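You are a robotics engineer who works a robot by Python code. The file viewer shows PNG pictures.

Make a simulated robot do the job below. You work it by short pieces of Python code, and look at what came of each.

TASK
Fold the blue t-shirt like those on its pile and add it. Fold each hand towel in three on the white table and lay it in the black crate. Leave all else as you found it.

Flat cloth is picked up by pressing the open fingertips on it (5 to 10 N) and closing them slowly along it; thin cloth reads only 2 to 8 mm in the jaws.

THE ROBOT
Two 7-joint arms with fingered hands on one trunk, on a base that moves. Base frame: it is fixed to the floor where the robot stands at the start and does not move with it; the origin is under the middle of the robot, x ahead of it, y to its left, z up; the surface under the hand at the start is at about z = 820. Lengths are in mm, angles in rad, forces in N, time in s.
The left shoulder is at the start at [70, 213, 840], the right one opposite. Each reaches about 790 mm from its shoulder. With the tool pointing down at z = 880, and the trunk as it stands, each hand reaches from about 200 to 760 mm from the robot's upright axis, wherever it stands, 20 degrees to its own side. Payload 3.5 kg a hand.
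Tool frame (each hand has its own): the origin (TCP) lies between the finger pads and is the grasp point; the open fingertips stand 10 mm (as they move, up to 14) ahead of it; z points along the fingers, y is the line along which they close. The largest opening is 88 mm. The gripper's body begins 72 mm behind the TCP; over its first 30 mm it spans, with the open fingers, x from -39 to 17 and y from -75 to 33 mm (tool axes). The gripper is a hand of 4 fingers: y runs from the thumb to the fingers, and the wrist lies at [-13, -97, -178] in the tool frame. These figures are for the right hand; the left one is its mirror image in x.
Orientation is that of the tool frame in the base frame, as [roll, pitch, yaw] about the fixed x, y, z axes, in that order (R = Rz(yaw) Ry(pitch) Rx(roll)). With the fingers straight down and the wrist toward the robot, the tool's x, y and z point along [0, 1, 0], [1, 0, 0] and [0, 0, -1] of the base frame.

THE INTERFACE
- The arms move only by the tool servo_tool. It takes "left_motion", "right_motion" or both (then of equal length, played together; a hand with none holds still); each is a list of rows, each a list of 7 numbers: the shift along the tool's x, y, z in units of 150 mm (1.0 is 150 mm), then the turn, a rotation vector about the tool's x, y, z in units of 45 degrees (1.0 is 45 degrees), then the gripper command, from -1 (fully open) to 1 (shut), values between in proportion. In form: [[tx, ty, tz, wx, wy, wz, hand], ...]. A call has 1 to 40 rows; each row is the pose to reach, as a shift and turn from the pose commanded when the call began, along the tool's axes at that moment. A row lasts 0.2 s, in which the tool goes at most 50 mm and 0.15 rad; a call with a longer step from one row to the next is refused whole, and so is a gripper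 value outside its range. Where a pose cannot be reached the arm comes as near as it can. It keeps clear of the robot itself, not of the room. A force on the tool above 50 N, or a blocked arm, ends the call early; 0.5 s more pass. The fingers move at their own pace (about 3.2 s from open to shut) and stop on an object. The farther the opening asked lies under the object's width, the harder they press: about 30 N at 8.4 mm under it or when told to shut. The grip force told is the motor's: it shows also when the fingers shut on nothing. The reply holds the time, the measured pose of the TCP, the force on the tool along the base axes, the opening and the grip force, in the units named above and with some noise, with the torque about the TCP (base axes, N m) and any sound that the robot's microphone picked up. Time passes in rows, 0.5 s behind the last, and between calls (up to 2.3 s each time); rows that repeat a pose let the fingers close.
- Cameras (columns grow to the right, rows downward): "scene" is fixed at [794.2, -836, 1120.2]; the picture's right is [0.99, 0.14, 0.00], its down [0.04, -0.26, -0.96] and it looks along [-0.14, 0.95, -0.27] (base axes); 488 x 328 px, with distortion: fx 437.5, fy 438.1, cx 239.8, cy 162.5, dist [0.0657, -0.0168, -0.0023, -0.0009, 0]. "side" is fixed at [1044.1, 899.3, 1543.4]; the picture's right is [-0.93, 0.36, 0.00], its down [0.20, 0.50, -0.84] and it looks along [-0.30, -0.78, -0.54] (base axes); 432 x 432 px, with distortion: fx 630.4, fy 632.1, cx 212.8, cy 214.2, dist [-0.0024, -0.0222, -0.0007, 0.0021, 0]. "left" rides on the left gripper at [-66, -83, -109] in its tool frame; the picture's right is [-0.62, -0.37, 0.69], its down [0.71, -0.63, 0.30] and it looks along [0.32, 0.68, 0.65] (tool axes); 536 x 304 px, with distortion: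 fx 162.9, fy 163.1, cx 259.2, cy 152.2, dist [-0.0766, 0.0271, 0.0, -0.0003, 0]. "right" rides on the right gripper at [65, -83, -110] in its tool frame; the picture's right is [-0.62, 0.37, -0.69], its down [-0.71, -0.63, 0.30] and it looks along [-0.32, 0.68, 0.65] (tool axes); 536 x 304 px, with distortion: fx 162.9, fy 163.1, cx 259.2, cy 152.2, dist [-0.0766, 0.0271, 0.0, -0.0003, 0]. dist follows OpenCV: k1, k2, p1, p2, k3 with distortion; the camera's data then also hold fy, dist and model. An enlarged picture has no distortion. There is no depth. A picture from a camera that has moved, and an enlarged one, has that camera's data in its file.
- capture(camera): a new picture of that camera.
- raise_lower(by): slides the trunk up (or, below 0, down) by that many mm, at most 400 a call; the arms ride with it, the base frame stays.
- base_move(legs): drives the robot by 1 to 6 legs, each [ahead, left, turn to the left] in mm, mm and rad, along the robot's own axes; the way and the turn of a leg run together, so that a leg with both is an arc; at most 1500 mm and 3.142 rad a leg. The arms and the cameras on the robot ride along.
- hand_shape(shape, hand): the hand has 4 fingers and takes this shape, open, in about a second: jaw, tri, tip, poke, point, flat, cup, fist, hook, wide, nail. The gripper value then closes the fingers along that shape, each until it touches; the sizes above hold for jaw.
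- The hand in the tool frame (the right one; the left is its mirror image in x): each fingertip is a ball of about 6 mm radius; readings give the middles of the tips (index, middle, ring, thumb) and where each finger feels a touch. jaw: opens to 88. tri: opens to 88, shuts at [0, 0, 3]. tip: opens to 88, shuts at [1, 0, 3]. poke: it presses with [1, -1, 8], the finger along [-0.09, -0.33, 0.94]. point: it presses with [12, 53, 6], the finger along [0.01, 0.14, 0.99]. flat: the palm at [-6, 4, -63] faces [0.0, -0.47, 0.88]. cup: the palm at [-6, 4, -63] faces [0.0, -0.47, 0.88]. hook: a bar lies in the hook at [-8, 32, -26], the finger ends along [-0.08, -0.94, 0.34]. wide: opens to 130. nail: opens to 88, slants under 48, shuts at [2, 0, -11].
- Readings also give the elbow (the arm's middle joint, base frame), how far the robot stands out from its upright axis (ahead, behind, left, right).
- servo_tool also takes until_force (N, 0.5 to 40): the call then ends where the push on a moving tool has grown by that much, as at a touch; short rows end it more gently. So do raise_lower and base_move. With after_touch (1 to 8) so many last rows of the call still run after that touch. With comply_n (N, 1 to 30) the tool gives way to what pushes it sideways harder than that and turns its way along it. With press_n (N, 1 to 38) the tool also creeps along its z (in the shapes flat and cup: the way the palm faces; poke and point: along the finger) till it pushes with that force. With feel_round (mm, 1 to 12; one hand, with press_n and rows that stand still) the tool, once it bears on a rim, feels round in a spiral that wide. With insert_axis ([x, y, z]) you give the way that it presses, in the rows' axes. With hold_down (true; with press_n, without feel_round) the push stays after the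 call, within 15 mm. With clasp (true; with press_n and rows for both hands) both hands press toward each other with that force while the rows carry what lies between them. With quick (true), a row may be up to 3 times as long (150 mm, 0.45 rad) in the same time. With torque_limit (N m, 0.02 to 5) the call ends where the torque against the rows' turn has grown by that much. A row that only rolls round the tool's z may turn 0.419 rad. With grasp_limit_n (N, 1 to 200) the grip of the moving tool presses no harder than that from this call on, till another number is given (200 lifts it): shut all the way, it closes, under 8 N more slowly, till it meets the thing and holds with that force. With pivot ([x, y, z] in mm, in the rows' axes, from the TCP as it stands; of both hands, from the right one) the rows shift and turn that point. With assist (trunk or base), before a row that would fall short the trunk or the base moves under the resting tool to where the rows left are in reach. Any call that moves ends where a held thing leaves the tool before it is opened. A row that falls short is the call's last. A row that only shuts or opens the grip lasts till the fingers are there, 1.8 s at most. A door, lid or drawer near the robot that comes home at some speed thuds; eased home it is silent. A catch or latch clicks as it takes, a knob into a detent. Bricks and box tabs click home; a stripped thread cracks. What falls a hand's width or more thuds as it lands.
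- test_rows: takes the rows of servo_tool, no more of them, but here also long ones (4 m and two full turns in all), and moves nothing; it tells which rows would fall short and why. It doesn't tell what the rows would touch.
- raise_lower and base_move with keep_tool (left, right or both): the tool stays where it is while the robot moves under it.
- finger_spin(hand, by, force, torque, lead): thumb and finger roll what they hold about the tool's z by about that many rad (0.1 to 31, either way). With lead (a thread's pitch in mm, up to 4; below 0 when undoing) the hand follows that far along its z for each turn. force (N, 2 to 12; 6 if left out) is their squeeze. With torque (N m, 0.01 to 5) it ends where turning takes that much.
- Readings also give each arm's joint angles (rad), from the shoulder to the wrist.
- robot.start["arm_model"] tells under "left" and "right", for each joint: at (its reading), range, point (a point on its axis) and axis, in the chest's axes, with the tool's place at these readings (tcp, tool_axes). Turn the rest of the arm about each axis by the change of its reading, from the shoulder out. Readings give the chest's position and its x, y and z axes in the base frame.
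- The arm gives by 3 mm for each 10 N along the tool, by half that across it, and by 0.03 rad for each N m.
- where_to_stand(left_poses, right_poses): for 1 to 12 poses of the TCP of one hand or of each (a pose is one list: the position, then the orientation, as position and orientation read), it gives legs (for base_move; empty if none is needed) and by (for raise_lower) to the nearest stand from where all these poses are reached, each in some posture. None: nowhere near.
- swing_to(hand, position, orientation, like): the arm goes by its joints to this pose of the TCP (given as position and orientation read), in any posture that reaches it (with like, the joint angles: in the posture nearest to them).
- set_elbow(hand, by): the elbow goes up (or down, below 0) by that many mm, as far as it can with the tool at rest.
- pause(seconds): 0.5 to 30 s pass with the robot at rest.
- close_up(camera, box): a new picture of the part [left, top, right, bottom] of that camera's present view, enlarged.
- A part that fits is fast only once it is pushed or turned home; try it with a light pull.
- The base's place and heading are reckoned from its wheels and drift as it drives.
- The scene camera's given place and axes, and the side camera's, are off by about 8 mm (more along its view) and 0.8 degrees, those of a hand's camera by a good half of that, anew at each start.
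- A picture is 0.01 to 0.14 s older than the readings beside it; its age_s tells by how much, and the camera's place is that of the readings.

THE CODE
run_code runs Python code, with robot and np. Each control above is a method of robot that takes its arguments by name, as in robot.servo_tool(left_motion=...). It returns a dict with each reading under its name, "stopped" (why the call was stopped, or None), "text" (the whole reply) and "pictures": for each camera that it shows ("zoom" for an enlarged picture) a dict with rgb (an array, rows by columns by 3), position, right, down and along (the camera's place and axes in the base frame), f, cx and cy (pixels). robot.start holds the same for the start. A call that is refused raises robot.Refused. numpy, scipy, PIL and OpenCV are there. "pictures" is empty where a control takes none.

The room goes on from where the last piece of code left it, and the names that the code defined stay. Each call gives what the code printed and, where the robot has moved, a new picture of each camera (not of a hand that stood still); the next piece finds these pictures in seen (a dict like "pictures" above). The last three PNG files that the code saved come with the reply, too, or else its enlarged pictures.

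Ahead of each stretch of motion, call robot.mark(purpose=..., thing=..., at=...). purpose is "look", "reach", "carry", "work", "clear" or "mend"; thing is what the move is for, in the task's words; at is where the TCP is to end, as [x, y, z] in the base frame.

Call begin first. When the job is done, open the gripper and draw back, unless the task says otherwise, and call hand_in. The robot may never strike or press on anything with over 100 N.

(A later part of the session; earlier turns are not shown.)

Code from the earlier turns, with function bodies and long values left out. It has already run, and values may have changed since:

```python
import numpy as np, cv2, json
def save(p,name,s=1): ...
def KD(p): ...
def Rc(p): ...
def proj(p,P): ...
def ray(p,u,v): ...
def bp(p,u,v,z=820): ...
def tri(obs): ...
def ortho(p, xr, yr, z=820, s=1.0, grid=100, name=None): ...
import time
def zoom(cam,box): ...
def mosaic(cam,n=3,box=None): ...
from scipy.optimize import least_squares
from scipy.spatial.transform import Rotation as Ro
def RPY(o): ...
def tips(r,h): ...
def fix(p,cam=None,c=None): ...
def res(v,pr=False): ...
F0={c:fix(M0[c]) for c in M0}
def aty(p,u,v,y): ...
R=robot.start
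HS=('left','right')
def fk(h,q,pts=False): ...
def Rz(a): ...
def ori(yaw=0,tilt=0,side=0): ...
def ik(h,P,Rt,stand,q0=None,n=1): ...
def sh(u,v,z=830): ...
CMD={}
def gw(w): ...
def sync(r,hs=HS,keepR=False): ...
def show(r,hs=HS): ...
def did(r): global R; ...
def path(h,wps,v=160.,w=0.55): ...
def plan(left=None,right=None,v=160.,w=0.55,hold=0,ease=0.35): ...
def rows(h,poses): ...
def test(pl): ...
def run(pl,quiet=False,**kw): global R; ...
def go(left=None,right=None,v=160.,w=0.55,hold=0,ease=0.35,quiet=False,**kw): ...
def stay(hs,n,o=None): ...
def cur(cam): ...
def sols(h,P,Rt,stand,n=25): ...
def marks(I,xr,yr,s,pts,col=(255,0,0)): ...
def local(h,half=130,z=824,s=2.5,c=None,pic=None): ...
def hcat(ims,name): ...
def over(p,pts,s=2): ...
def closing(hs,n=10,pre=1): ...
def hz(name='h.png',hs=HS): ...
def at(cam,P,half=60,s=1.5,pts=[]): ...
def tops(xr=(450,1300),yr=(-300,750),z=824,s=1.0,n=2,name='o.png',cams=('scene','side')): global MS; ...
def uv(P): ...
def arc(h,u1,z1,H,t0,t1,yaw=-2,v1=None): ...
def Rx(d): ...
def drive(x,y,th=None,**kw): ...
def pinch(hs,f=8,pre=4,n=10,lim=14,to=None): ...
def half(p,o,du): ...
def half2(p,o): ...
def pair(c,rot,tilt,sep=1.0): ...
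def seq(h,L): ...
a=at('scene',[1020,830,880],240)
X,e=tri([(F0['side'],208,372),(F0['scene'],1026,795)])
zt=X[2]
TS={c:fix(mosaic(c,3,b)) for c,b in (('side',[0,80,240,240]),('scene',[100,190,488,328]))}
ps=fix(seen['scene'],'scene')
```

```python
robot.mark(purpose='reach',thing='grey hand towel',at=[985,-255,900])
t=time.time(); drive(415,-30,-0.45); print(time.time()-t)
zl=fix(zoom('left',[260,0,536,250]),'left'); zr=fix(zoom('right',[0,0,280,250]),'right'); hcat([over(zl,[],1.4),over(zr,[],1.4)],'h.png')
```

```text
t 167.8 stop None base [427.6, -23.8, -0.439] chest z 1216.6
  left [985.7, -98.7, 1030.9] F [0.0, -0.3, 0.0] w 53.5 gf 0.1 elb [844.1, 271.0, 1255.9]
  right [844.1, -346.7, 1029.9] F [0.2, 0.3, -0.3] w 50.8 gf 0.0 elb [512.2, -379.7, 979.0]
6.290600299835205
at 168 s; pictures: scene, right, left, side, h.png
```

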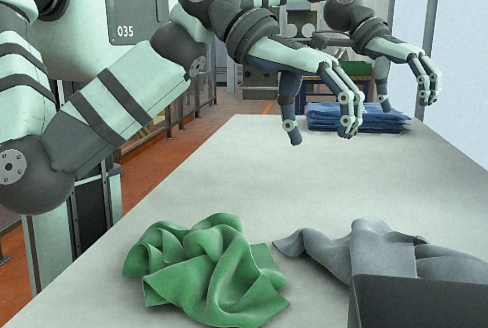

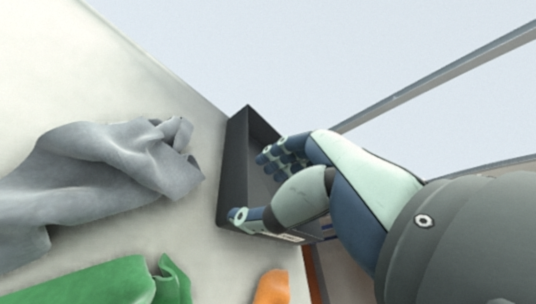

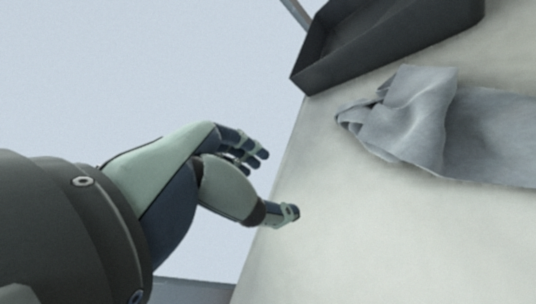

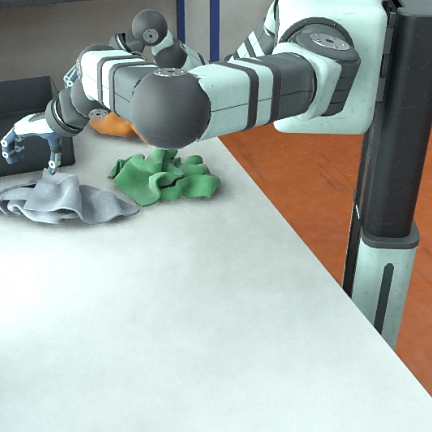

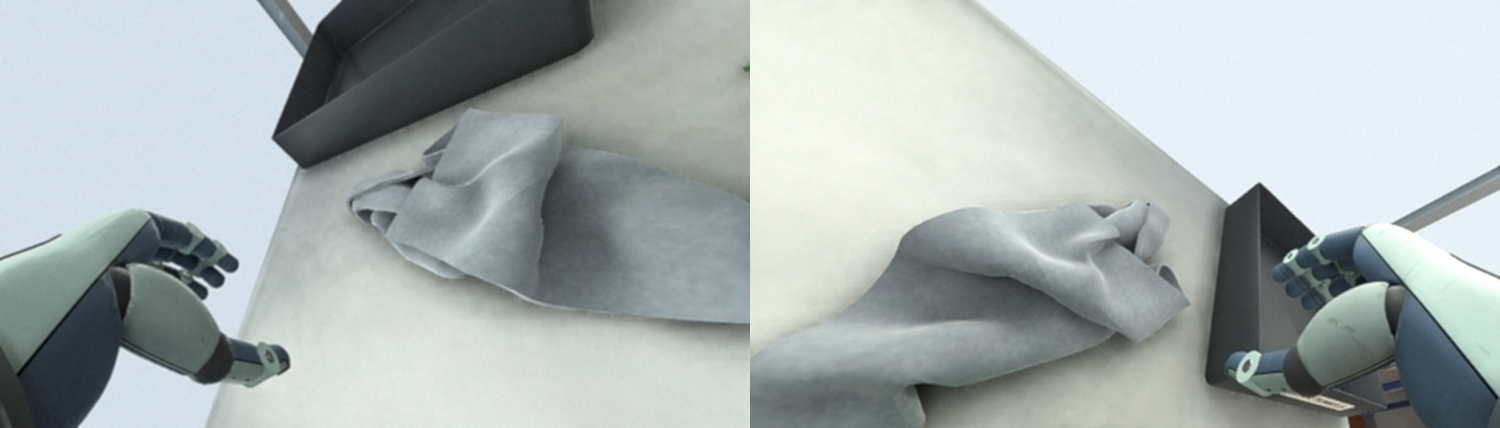

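```python
print('Gc hands',tri([(zl,385/1.4,236/1.4),(zr,(1086-750)/1.4,203/1.4)]),'with side',tri([(zl,385/1.4,236/1.4),(TS['side'],130/1.1,800/1.1)]))
print('peak',tri([(zl,470/1.4,109/1.4),(zr,(1190-750)/1.4,305/1.4)]))
print('crate far top',tri([(zl,273/1.4,138/1.4),(zr,(1259-750)/1.4,183/1.4)]),'far bottom',bp(zl,304/1.4,168/1.4).round(),bp(zr,(1226-750)/1.4,207/1.4).round(),'near bottom',bp(zl,592/1.4,42/1.4).round(),bp(zr,(1208-750)/1.4,384/1.4).round())
T=np.vstack([tips(R,h) for h in HS])
a=at('scene',[915,-220,1030],160); b=at('side',[985,-100,1030],90)
hcat([over(a,T,1.8),over(b,T,1.3)],'h2.png')
z2=fix(zoom('left',[330,70,450,190]),'left'); z3=fix(zoom('side',[0,165,100,235]),'side'); hcat([over(z2,[],1.5),over(z3,[],1.6)],'h.png')
```

```text
Gc hands (array([1020.018, -258.394,  850.776]), [3.0425900195110125, 3.042590019511154]) with side (array([1004.467, -242.323,  867.441]), [2.8640510171800972, 2.8640510171802416])
peak (array([ 951.432, -404.029,  853.308]), [0.7181600326733185, 0.7181600326735031])
crate far top (array([1223.595, -471.293,  919.108]), [1.2988840166576283, 1.298884016657341]) far bottom [1228. -476.  820.] [1240. -474.  820.] near bottom [ 873. -467.  820.] [ 876. -468.  820.]
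at 168 s; pictures: h2.png, h.png
```

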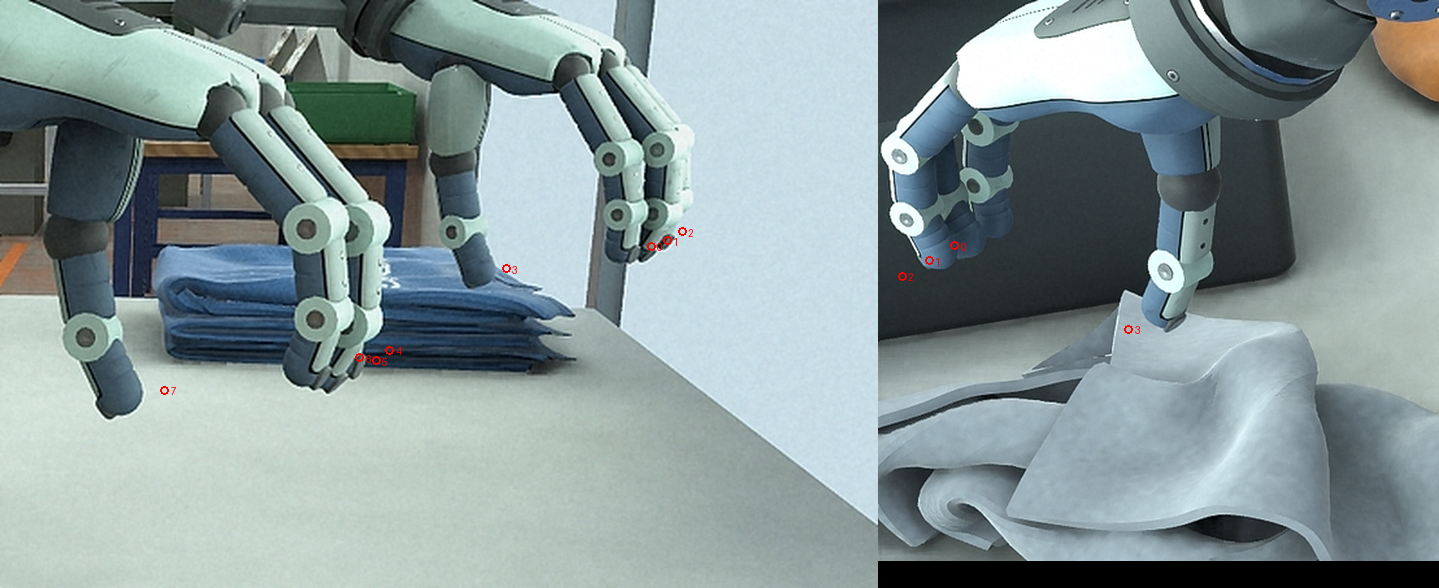

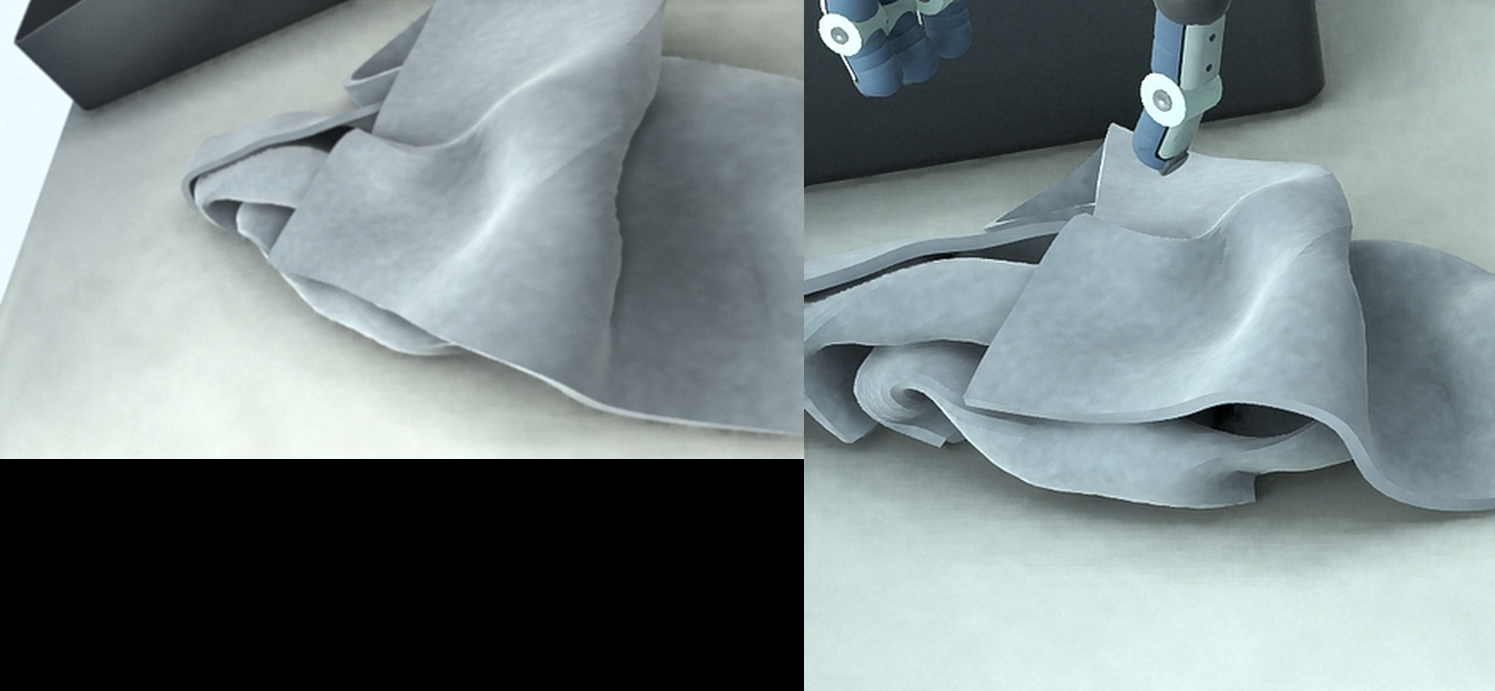

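```python
DR=np.zeros(3)   # drift: robot's frame = turned and shifted world
def drift(p,d=None):
    d=DR if d is None else d; q=dict(p); Rm=Rz(d[2]); c=np.array([750,0,0.])
    q['position']=Rm@(np.array(p['position'])-c)+c+[d[0],d[1],0]
    for k in('right','down','along'): q[k]=Rm@np.array(p[k])
    return q
def fitdrift(obs):
    """obs: (picture without drift, u, v, point in the robot's frame)"""
    def f(d): return np.r_[np.concatenate([np.cross(P-drift(p,d)['position'],ray(drift(p,d),u,v)) for p,u,v,P in obs]),(d[2]-DR[2])*150]
    s=least_squares(f,DR.copy(),x_scale=[1,1,.002]); print('drift',s.x,'res',np.abs(s.fun).max().round(1)); return s.x
DR=fitdrift([(a,120/1.8,394/1.8,T[7]),(a,480/1.8,268/1.8,T[3]),(b,285/1.3,310/1.3,T[3])])
_at=at
def at(cam,P,half=60): return drift(_at(cam,np.array(P,float)-[DR[0],DR[1],0],half))
def stand(): return (*R['robot x, y, heading'],R['chest position'][2])
def rob(f,l,z):
    x,y,th=R['robot x, y, heading']; return Rz(th)@np.array([f,l,0.])+[x,y,z]
hd=np.degrees(R['robot x, y, heading'][2])
OH=ori(-42,1); PH=np.array([805,-218,935.])
e,q=ik('right',PH,OH,stand(),q0=[2.0,0.5,0.6,2.0,0.5,0.5,-0.6]); print(e,q,fk('right',q,True)[2][3])
robot.mark(purpose='reach',thing='grey hand towel',at=[805,-218,830])
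t=time.time(); go([(rob(500,330,1080),ori(hd-10,15),60)],v=200)
r=did(robot.swing_to(hand='right',position=PH.tolist(),orientation=Ro.from_matrix(OH).as_euler('xyz').tolist(),like=[float(x) for x in q])); print(time.time()-t,r['right_joint angles'])
hcat([local('right',z=828,c=[820,-230]),over(at('side',[810,-220,860],110),tips(R,'right'),1.5)],'h.png')
```

```text
drift [11.815  7.111  0.002] res 0.9
0.004918414200516383 [ 2.06  -0.218  0.922  2.     1.208  0.276  0.878] [ 325.969 -126.226  118.617]
t 170.0 stop None base [426.6, -21.5, -0.438] chest z 1216.8
  left [1022.2, 65.2, 1079.5] F [0.1, -0.4, 0.0] w 61.7 gf 0.1 elb [756.0, 380.9, 1239.1]
   left joints allow a turn about the tool's z of: [1.571, -4.538]
t 175.3 stop None base [426.6, -21.5, -0.438] chest z 1217.0
  left [1021.8, 65.5, 1079.4] F [-0.1, 0.1, 0.1] w 61.7 gf 0.1 elb [757.1, 381.0, 1239.0]
  right [805.1, -217.5, 935.1] F [0.0, 0.2, 0.1] w 50.9 gf 0.0 elb [668.0, -277.1, 1338.0]
13.900949954986572 [2.07, -0.202, 0.92, 2.023, 1.204, 0.278, 0.883]
at 175 s; pictures: scene, right, left, side, h.png
```

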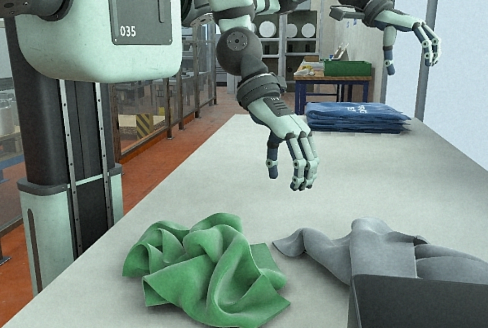

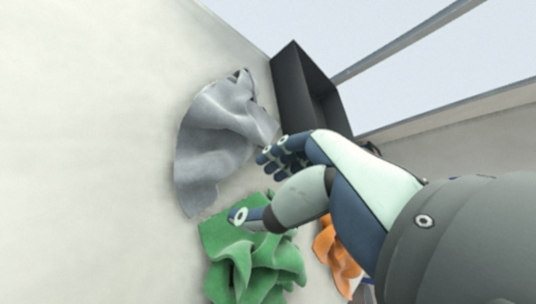

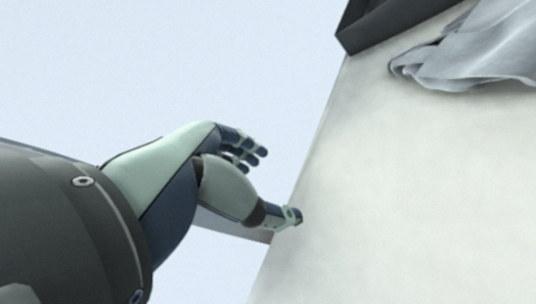

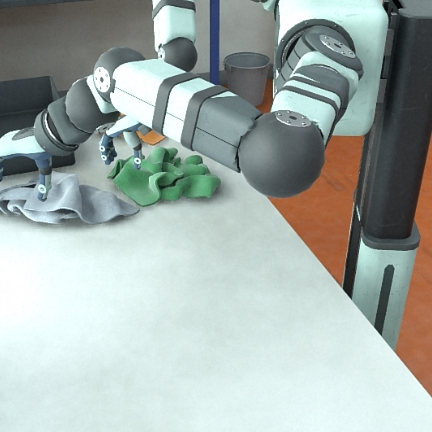

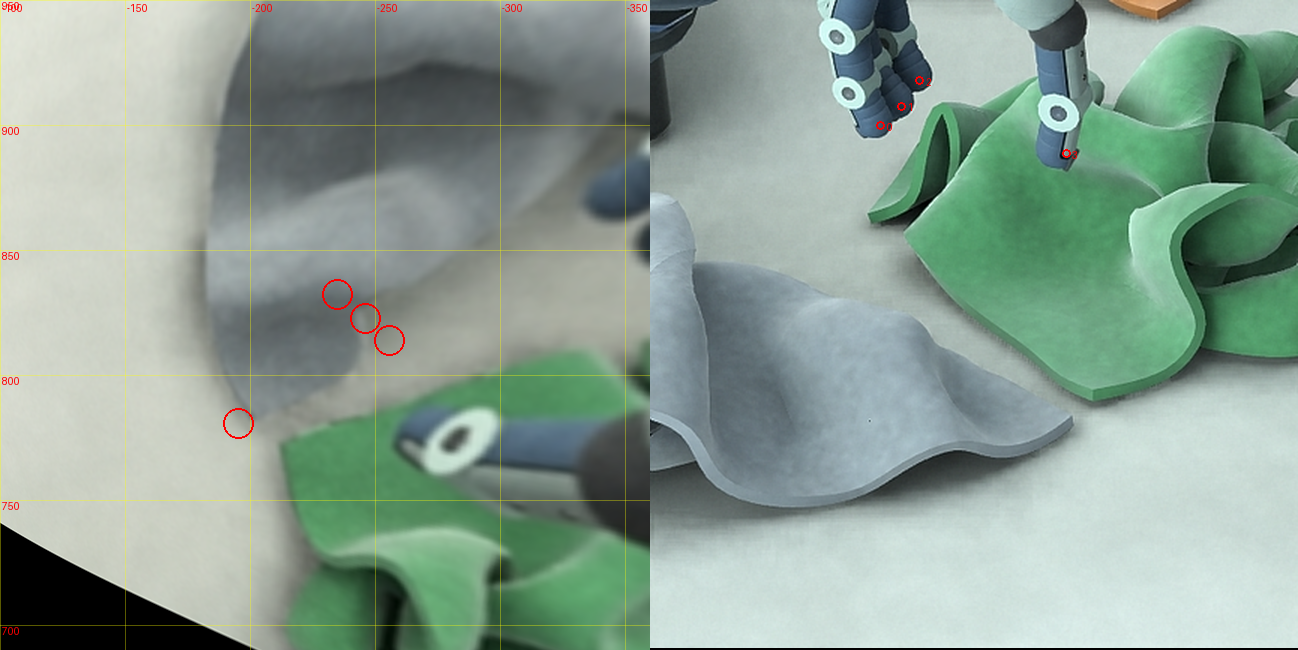

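```python
OH=ori(-20,1)
t=time.time(); pl=plan(None,[([818,-212,880],OH,46),([818,-212,836],OH,46)],v=90); r=test(pl); run(pl,quiet=True)
pinch(['right'],f=7,lim=14); print(time.time()-t)
zr=fix(zoom('right',[170,120,330,260]),'right')
hcat([over(zr,[],1.3),over(at('side',[815,-212,850],80),[],1.3)],'h.png')
```

```text
7 rows: every row is in reach
right fingertips at the last pose, as now bent (base frame): [[850.0, -219.0, 834.0], [845.0, -233.0, 834.0], [841.0, -245.0, 837.0], [788.0, -202.0, 832.0]]
pressed [([818.9, -213.4, 834.8], [0.2, -0.4, 5.1])]
t 182.4 stop None base [426.6, -21.5, -0.438] chest z 1217.0
  right [820.4, -212.9, 834.0] F [2.0, 0.0, 7.9] w 12.7 gf 13.8 elb [688.0, -296.1, 1263.9]
   right joints allow a turn about the tool's z of: [1.047, -3.491]
[[[4.5, 10.8, 2.8], [-10.1, 11.6, 2.8], [-22.6, 8.5, 0.4], [1.4, -6.3, 0.4]]]
41.21711015701294
at 182 s; pictures: scene, right, side, h.png
```

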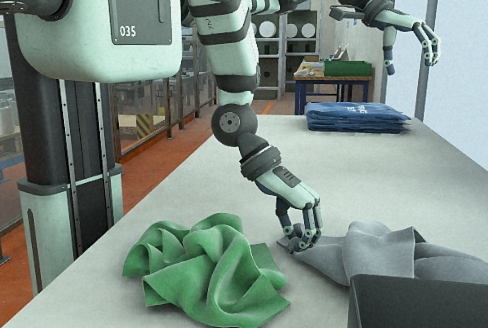

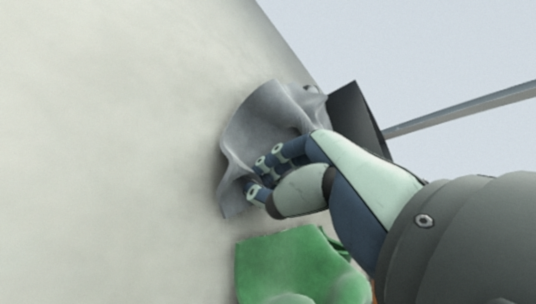

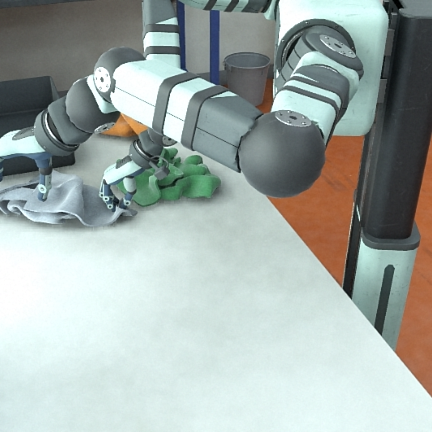

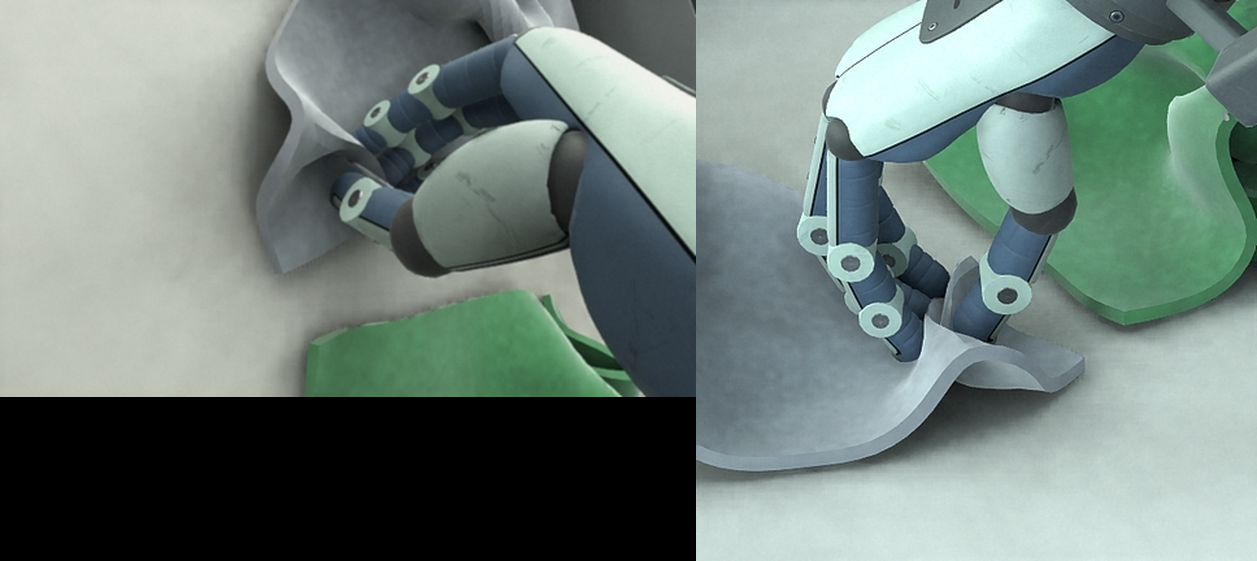

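```python
p=CMD['right'][0].copy()
Rw=[(p+[8,0,60],ori(-20,5),0),([875,-235,1100],ori(-18,25),0),(rob(570,-110,1385),ori(hd+10,50),0)]
pl=plan(None,Rw,v=190); r=test(pl)
if 'every row' in r['text']:
    robot.mark(purpose='carry',thing='grey hand towel',at=[840,-25,1385])
    t=time.time(); run(pl); print(time.time()-t)
    save(drift(fix(mosaic('scene',2))),'z1.png')
```

```text
16 rows: every row is in reach
right fingertips at the last pose, as now bent (base frame): [[901.0, -359.0, 1392.0], [898.0, -373.0, 1392.0], [891.0, -385.0, 1391.0], [887.0, -359.0, 1380.0]]
t 186.1 stop None base [426.6, -21.5, -0.438] chest z 1216.2
  right [890.8, -361.7, 1385.5] F [0.5, 1.1, -1.5] w 10.4 gf 14.1 elb [434.9, -430.0, 1443.0]
   right joints allow a turn about the tool's z of: [1.92, -3.665]
27.3001446723938
at 186 s; pictures: scene, right, side, z1.png
```

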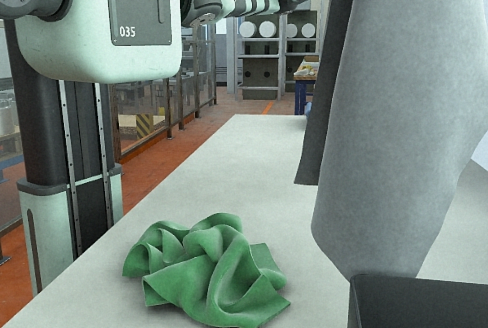

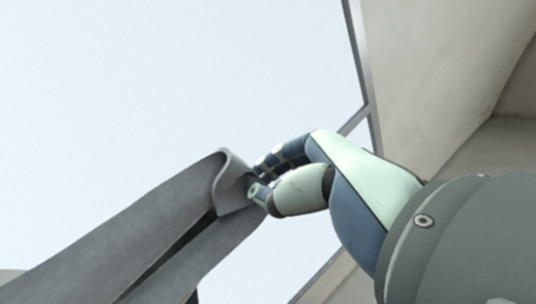

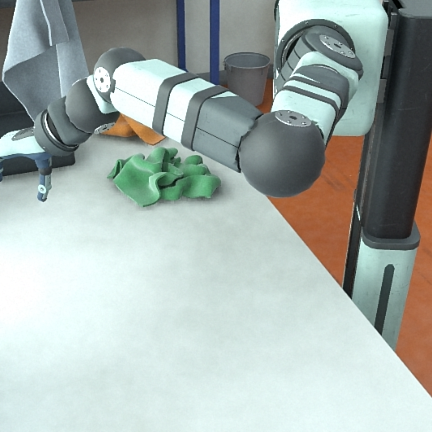

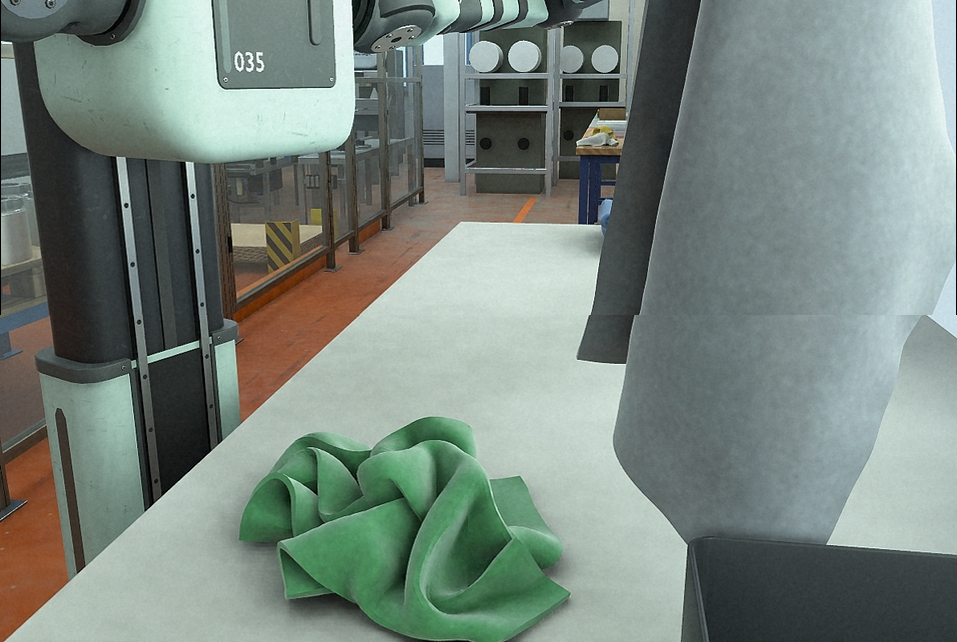

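```python
t=time.time(); drive(280,110,-0.03); print(time.time()-t)
def views(P,half=250,name='h2.png',pts=[]):
    global VA,VB
    VA=at('scene',P,half*1.45); VB=at('side',P,half); hcat([over(VA,pts,1.8),over(VB,pts,1.4)],name)
views([845,-15,1060],270)
```

```text
t 190.9 stop None base [276.6, 112.9, -0.034] chest z 1216.0
  left [795.6, 423.7, 1079.3] F [-0.6, 0.4, -0.1] w 61.7 gf 0.1 elb [427.9, 608.9, 1237.9]
  right [843.5, -19.5, 1385.1] F [0.2, 1.3, -1.6] w 9.6 gf 14.0 elb [451.9, -261.9, 1443.1]
25.501317501068115
at 191 s; pictures: scene, right, left, side, h2.png
```

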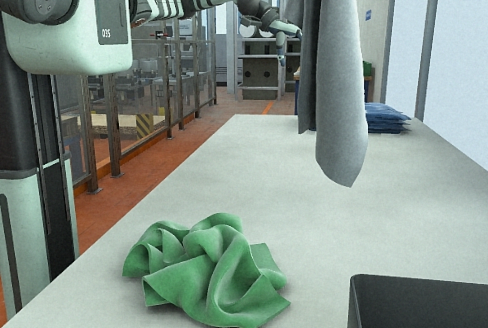

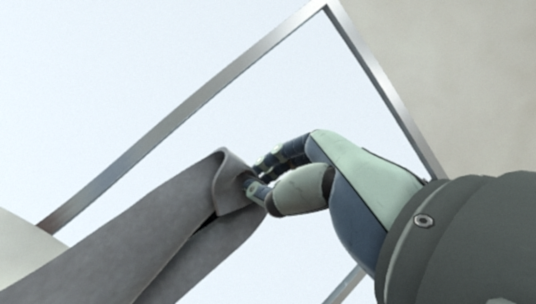

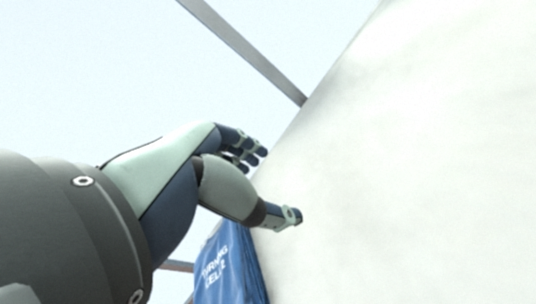

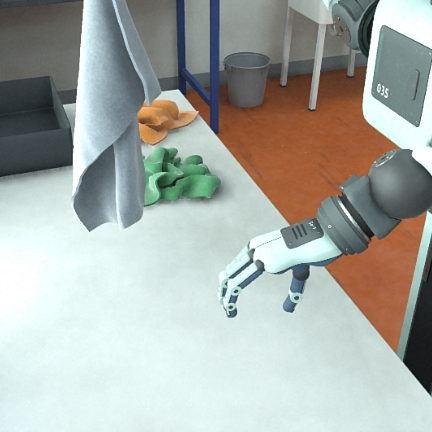

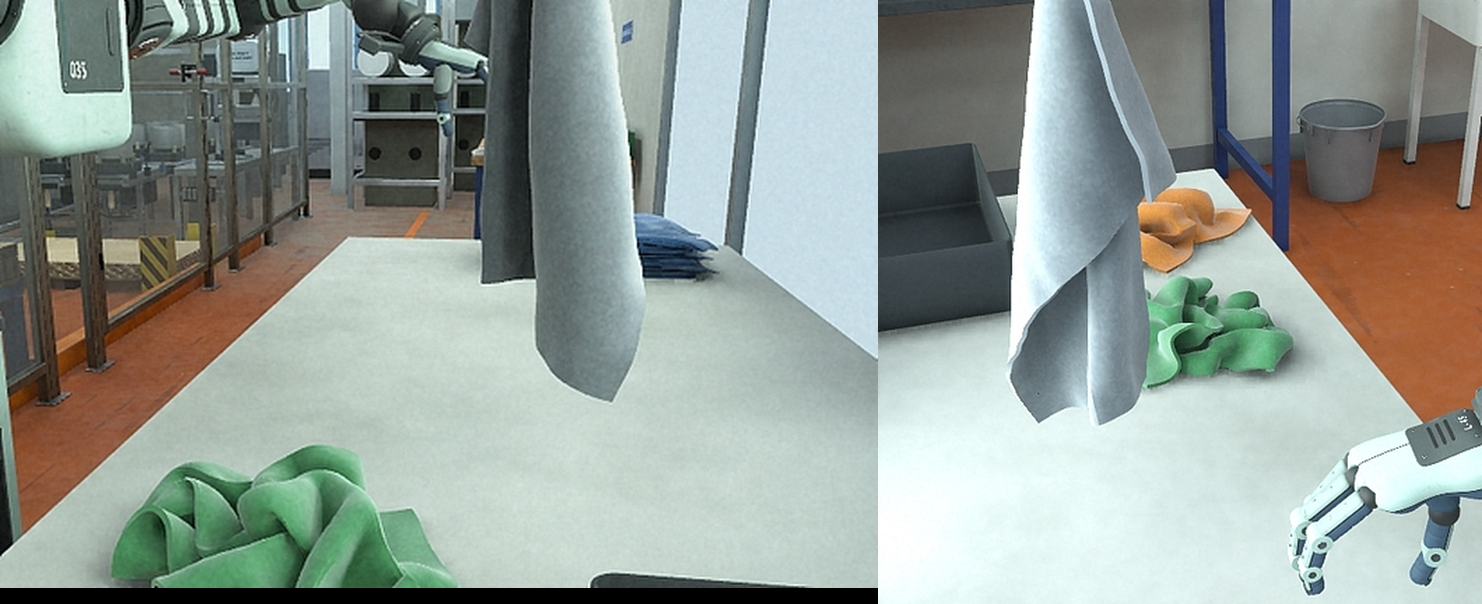

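```python
views([800,10,1130],110)
zr=fix(zoom('right',[0,120,280,304]),'right'); save(zr,'z1.png',2)
```

```text
at 194 s; pictures: h2.png, z1.png
```

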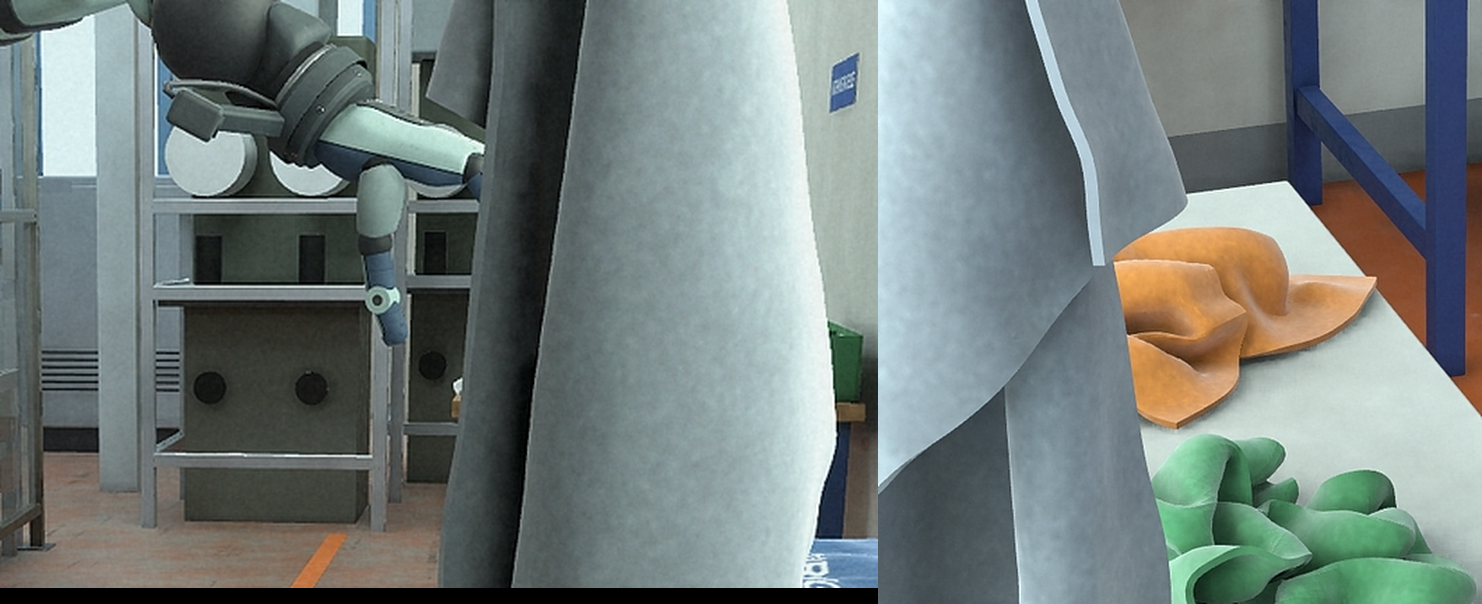

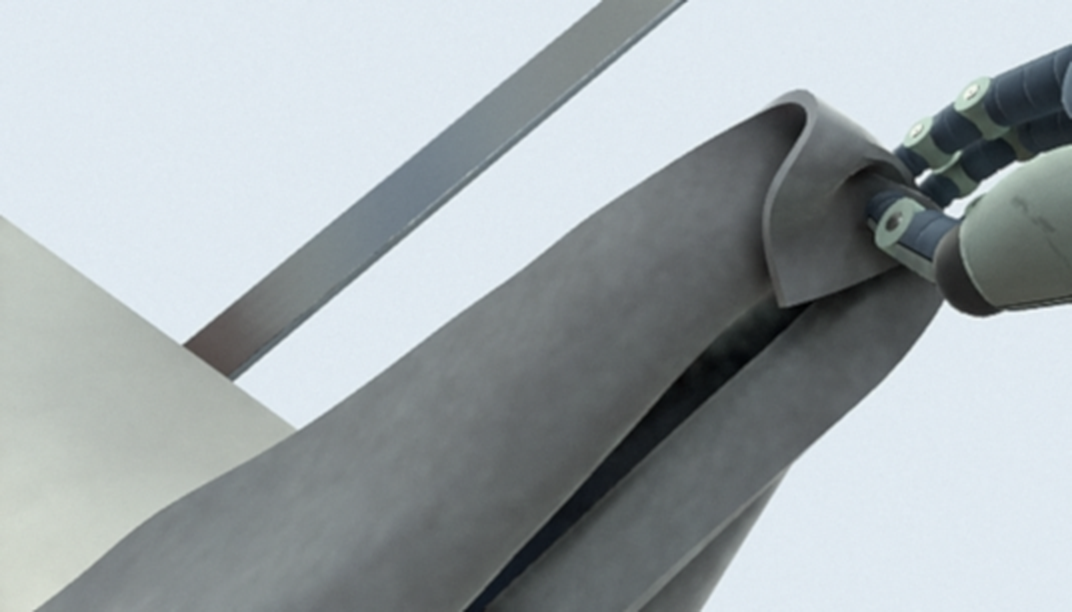

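```python
print('turn',tri([(VA,428/1.8,95/1.8),(VB,308/1.4,203/1.4)]))
for z in (1100,1120,1140,1160): print(bp(VB,222/1.4,265/1.4,z).round())
OA=ori(-15,0,-60); print(OA.round(2))
Lw=[([825,175,1150],OA,60)]
pl=plan(Lw,None,v=180); r=test(pl)
```

```text
turn (array([ 795.302,    8.515, 1166.704]), [0.2510134611698698, 0.2510134611698186])
[ 801. -101. 1100.]
[ 812.  -56. 1120.]
[ 823.  -10. 1140.]
[ 835.   35. 1160.]
[[ 0.13  0.97 -0.22]
 [ 0.48 -0.26 -0.84]
 [-0.87  0.   -0.5 ]]
11 rows: every row is in reach
left fingertips at the last pose, as now bent (base frame): [[858.0, 161.0, 1152.0], [860.0, 169.0, 1141.0], [862.0, 178.0, 1130.0], [788.0, 183.0, 1148.0]]
at 196 s; pictures: scene, side
```

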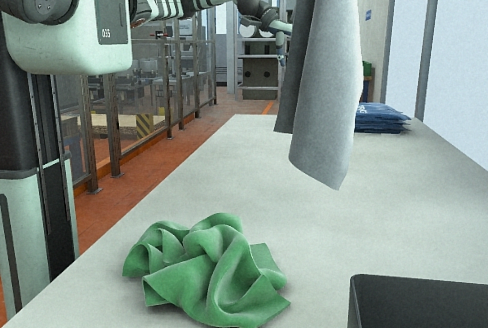

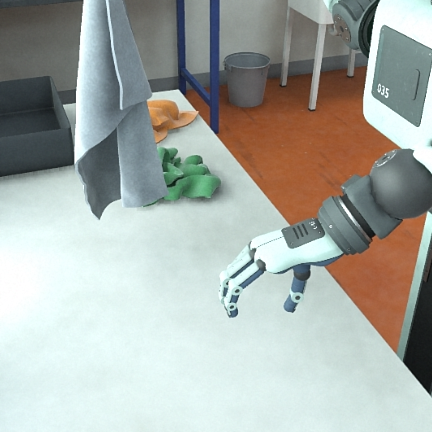

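```python
robot.mark(purpose='reach',thing='grey hand towel',at=[835,30,1175])
t=time.time(); go([([830,150,1190],OA,60)],None,v=160); print(time.time()-t)
views([820,30,1160],110); zl=fix(zoom('left',[200,60,440,280]),'left'); save(zl,'z1.png',2)
```

```text
t 199.6 stop None base [276.7, 112.9, -0.034] chest z 1216.1
  left [830.2, 151.3, 1189.5] F [-0.3, 0.4, 0.0] w 61.7 gf 0.1 elb [564.0, 530.2, 1264.8]
   left joints allow a turn about the tool's z of: [1.745, -1.571]
11.936244249343872
at 200 s; pictures: scene, left, side, h2.png, z1.png
```

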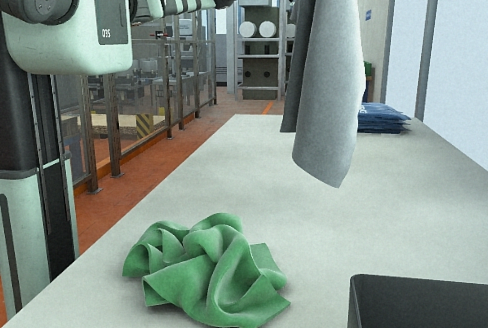

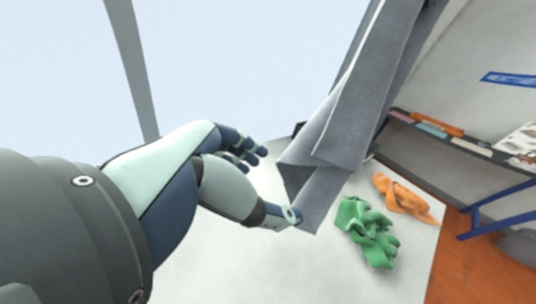

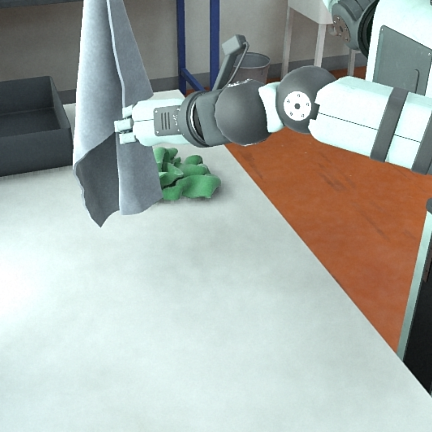

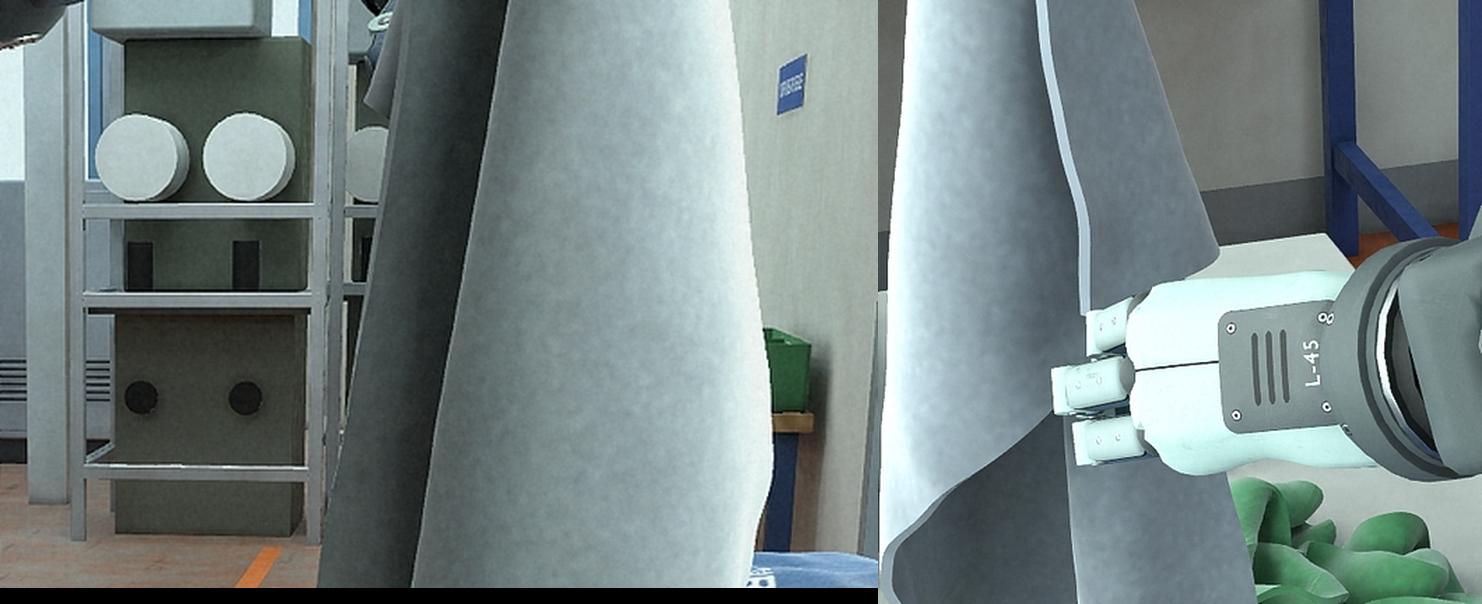

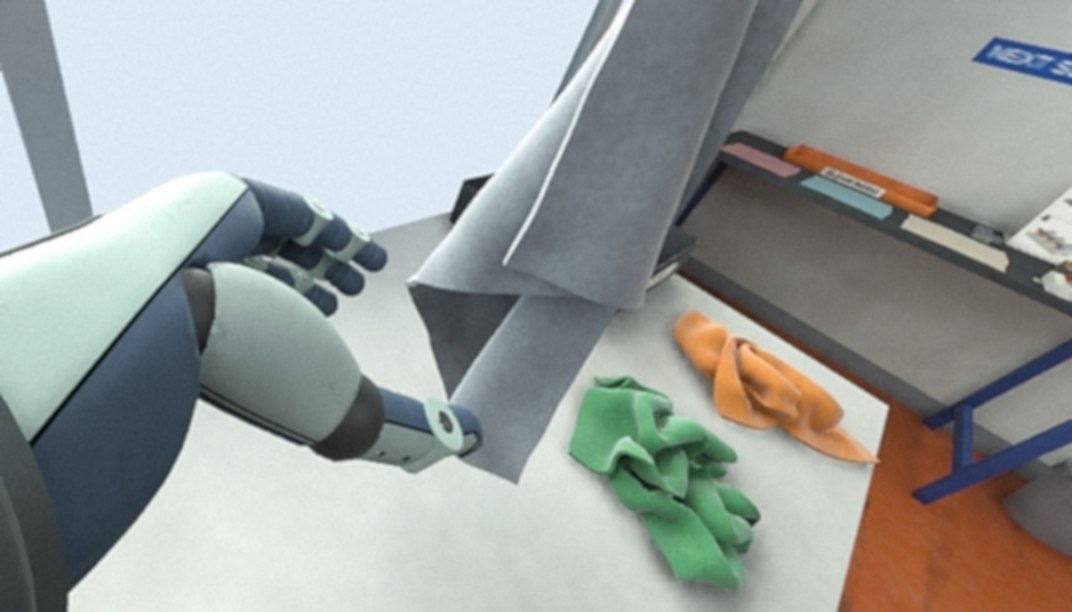

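```python
C,e=tri([(zl,504/2,264/2),(VB,207/1.4,316/1.4)]); print('corner',C,e)
print('turn',tri([(zl,643/2,303/2),(VB,(1219-878)/1.4,256/1.4),(VA,365/1.8,100/1.8)]))
def match(p1,uv1,p2,curve2):
    """point on curve2 (list of pixels in p2) that meets the ray of uv1"""
    c=np.array(curve2,float); t=np.linspace(0,len(c)-1,40*len(c)); cs=np.stack([np.interp(t,np.arange(len(c)),c[:,i]) for i in (0,1)],1)
    r=[tri([(p1,*uv1),(p2,*x)]) for x in cs]; i=int(np.argmin([x[1][0] for x in r])); return r[i][0].round(1),round(r[i][1][0],1)
edge=[((x-878)/1.4,y/1.4) for x,y in ((1085,316),(1083,230),(1075,180),(1052,100),(1042,30),(1040,0))]
for uv_ in ((530,215),(560,155),(592,70)): print(match(zl,(uv_[0]/2,uv_[1]/2),VB,edge))
print('outer lobe',tri([(zl,410/2,283/2),(VB,(886-878)/1.4,560/1.4)]))
```

```text
corner [ 855.955   34.085 1162.422] [0.11066733567957011, 0.11066733567952314]
turn (array([ 795.091,   -7.041, 1164.391]), [3.4906635582442624, 4.236151509757067, 0.9175001024097431])
(array([ 854.6,   36. , 1197.3]), 0.1)
(array([ 857.7,   29.5, 1228.4]), 0.1)
(array([ 861.3,   31.3, 1266.8]), 0.0)
outer lobe (array([ 933.261,    5.41 , 1068.515]), [2.5206245093349677, 2.5206245093352244])
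at 200 s; pictures: none, as the robot has not moved
```

```python
OA2=ori(-38,0,-60)
pl=plan([([872,72,1198],OA2,42),([846,23,1183],OA2,42)],None,v=90); r=test(pl)
if 'every row' in r['text']:
    t=time.time(); run(pl); print(time.time()-t)
    views([835,20,1170],90); zl=fix(zoom('left',[200,100,380,270]),'left'); save(zl,'z1.png',2)
```

```text
9 rows: every row is in reach
left fingertips at the last pose, as now bent (base frame): [[870.0, -3.0, 1185.0], [875.0, 3.0, 1174.0], [881.0, 11.0, 1163.0], [815.0, 45.0, 1181.0]]
t 203.1 stop None base [276.7, 112.9, -0.034] chest z 1216.2
  left [846.3, 23.0, 1182.8] F [-0.2, 0.5, -0.2] w 41.9 gf 0.2 elb [640.0, 395.1, 1274.0]
   left joints allow a turn about the tool's z of: [0.873, -1.396]
8.17114520072937
at 204 s; pictures: scene, left, side, h2.png, z1.png
```

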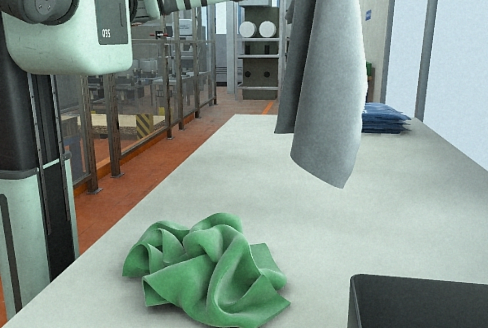

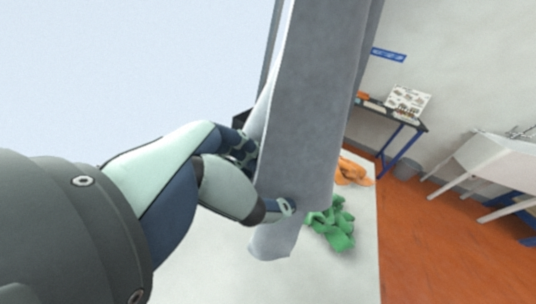

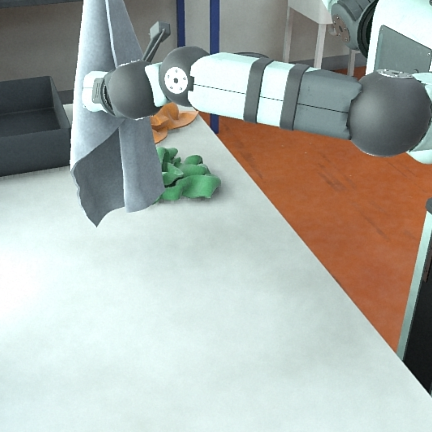

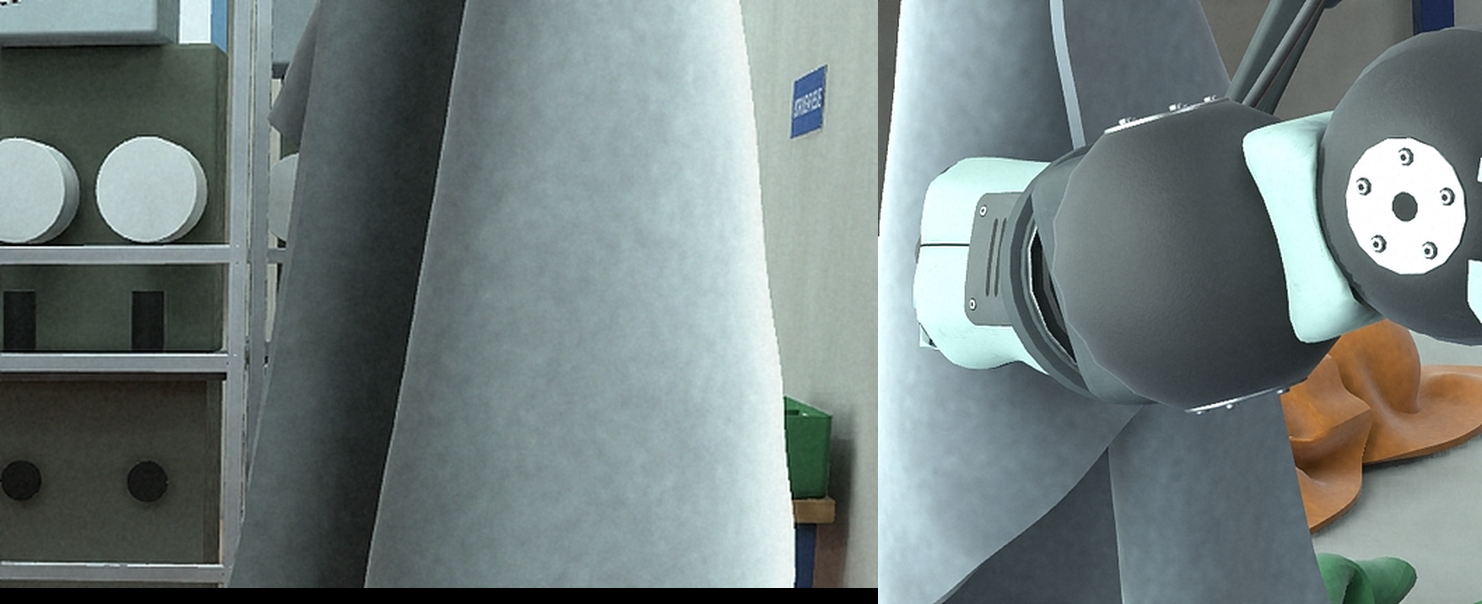

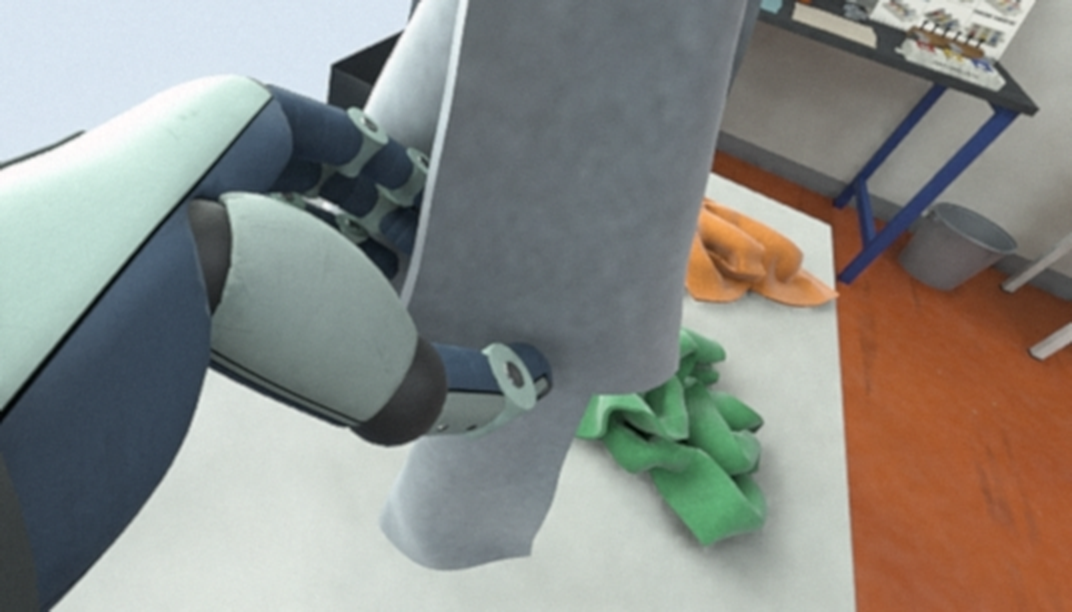

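```python
t=time.time(); r=run(closing(['left'],4,pre=0),grasp_limit_n=14); print(R['left_fingertips'])
print(np.linalg.norm(CMD['left'][0]-CMD['right'][0]))
Lw=[([850,130,1230],ori(-28,10,-45),0),([850,205,1335],ori(-15,30,-15),0)]
Rw=[([848,-10,1355],ori(18,42),0),([850,12,1335],ori(28,35),0)]
pl=plan(Lw,Rw,v=130); print([round(np.linalg.norm(a[0]-b[0])) for a,b in zip(pl['left'],pl['right'])]); r=test(pl); print(time.time()-t)
```

```text
t 208.6 stop None base [276.7, 112.9, -0.034] chest z 1216.2
  left [845.4, 23.8, 1182.9] F [-0.3, 0.4, -0.3] w 8.3 gf 13.8 elb [640.0, 396.1, 1274.0]
   left joints allow a turn about the tool's z of: [0.873, -1.396]
[[-5.4, 10.1, 3.2], [9.9, 8.3, 2.4], [22.8, 6.3, 0.5], [-1.9, -3.0, 0.8]]
206.5354933177345
[201, 196, 192, 189, 188, 187, 188, 189, 191, 192, 193, 193]
12 rows: every row is in reach
left fingertips at the last pose, as now bent (base frame): [[857.0, 198.0, 1339.0], [861.0, 212.0, 1335.0], [863.0, 225.0, 1333.0], [846.0, 205.0, 1334.0]]
right fingertips at the last pose, as now bent (base frame): [[858.0, 22.0, 1339.0], [865.0, 9.0, 1339.0], [866.0, -6.0, 1338.0], [846.0, 13.0, 1333.0]]
20.406256198883057
at 209 s; pictures: scene, left, side
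```

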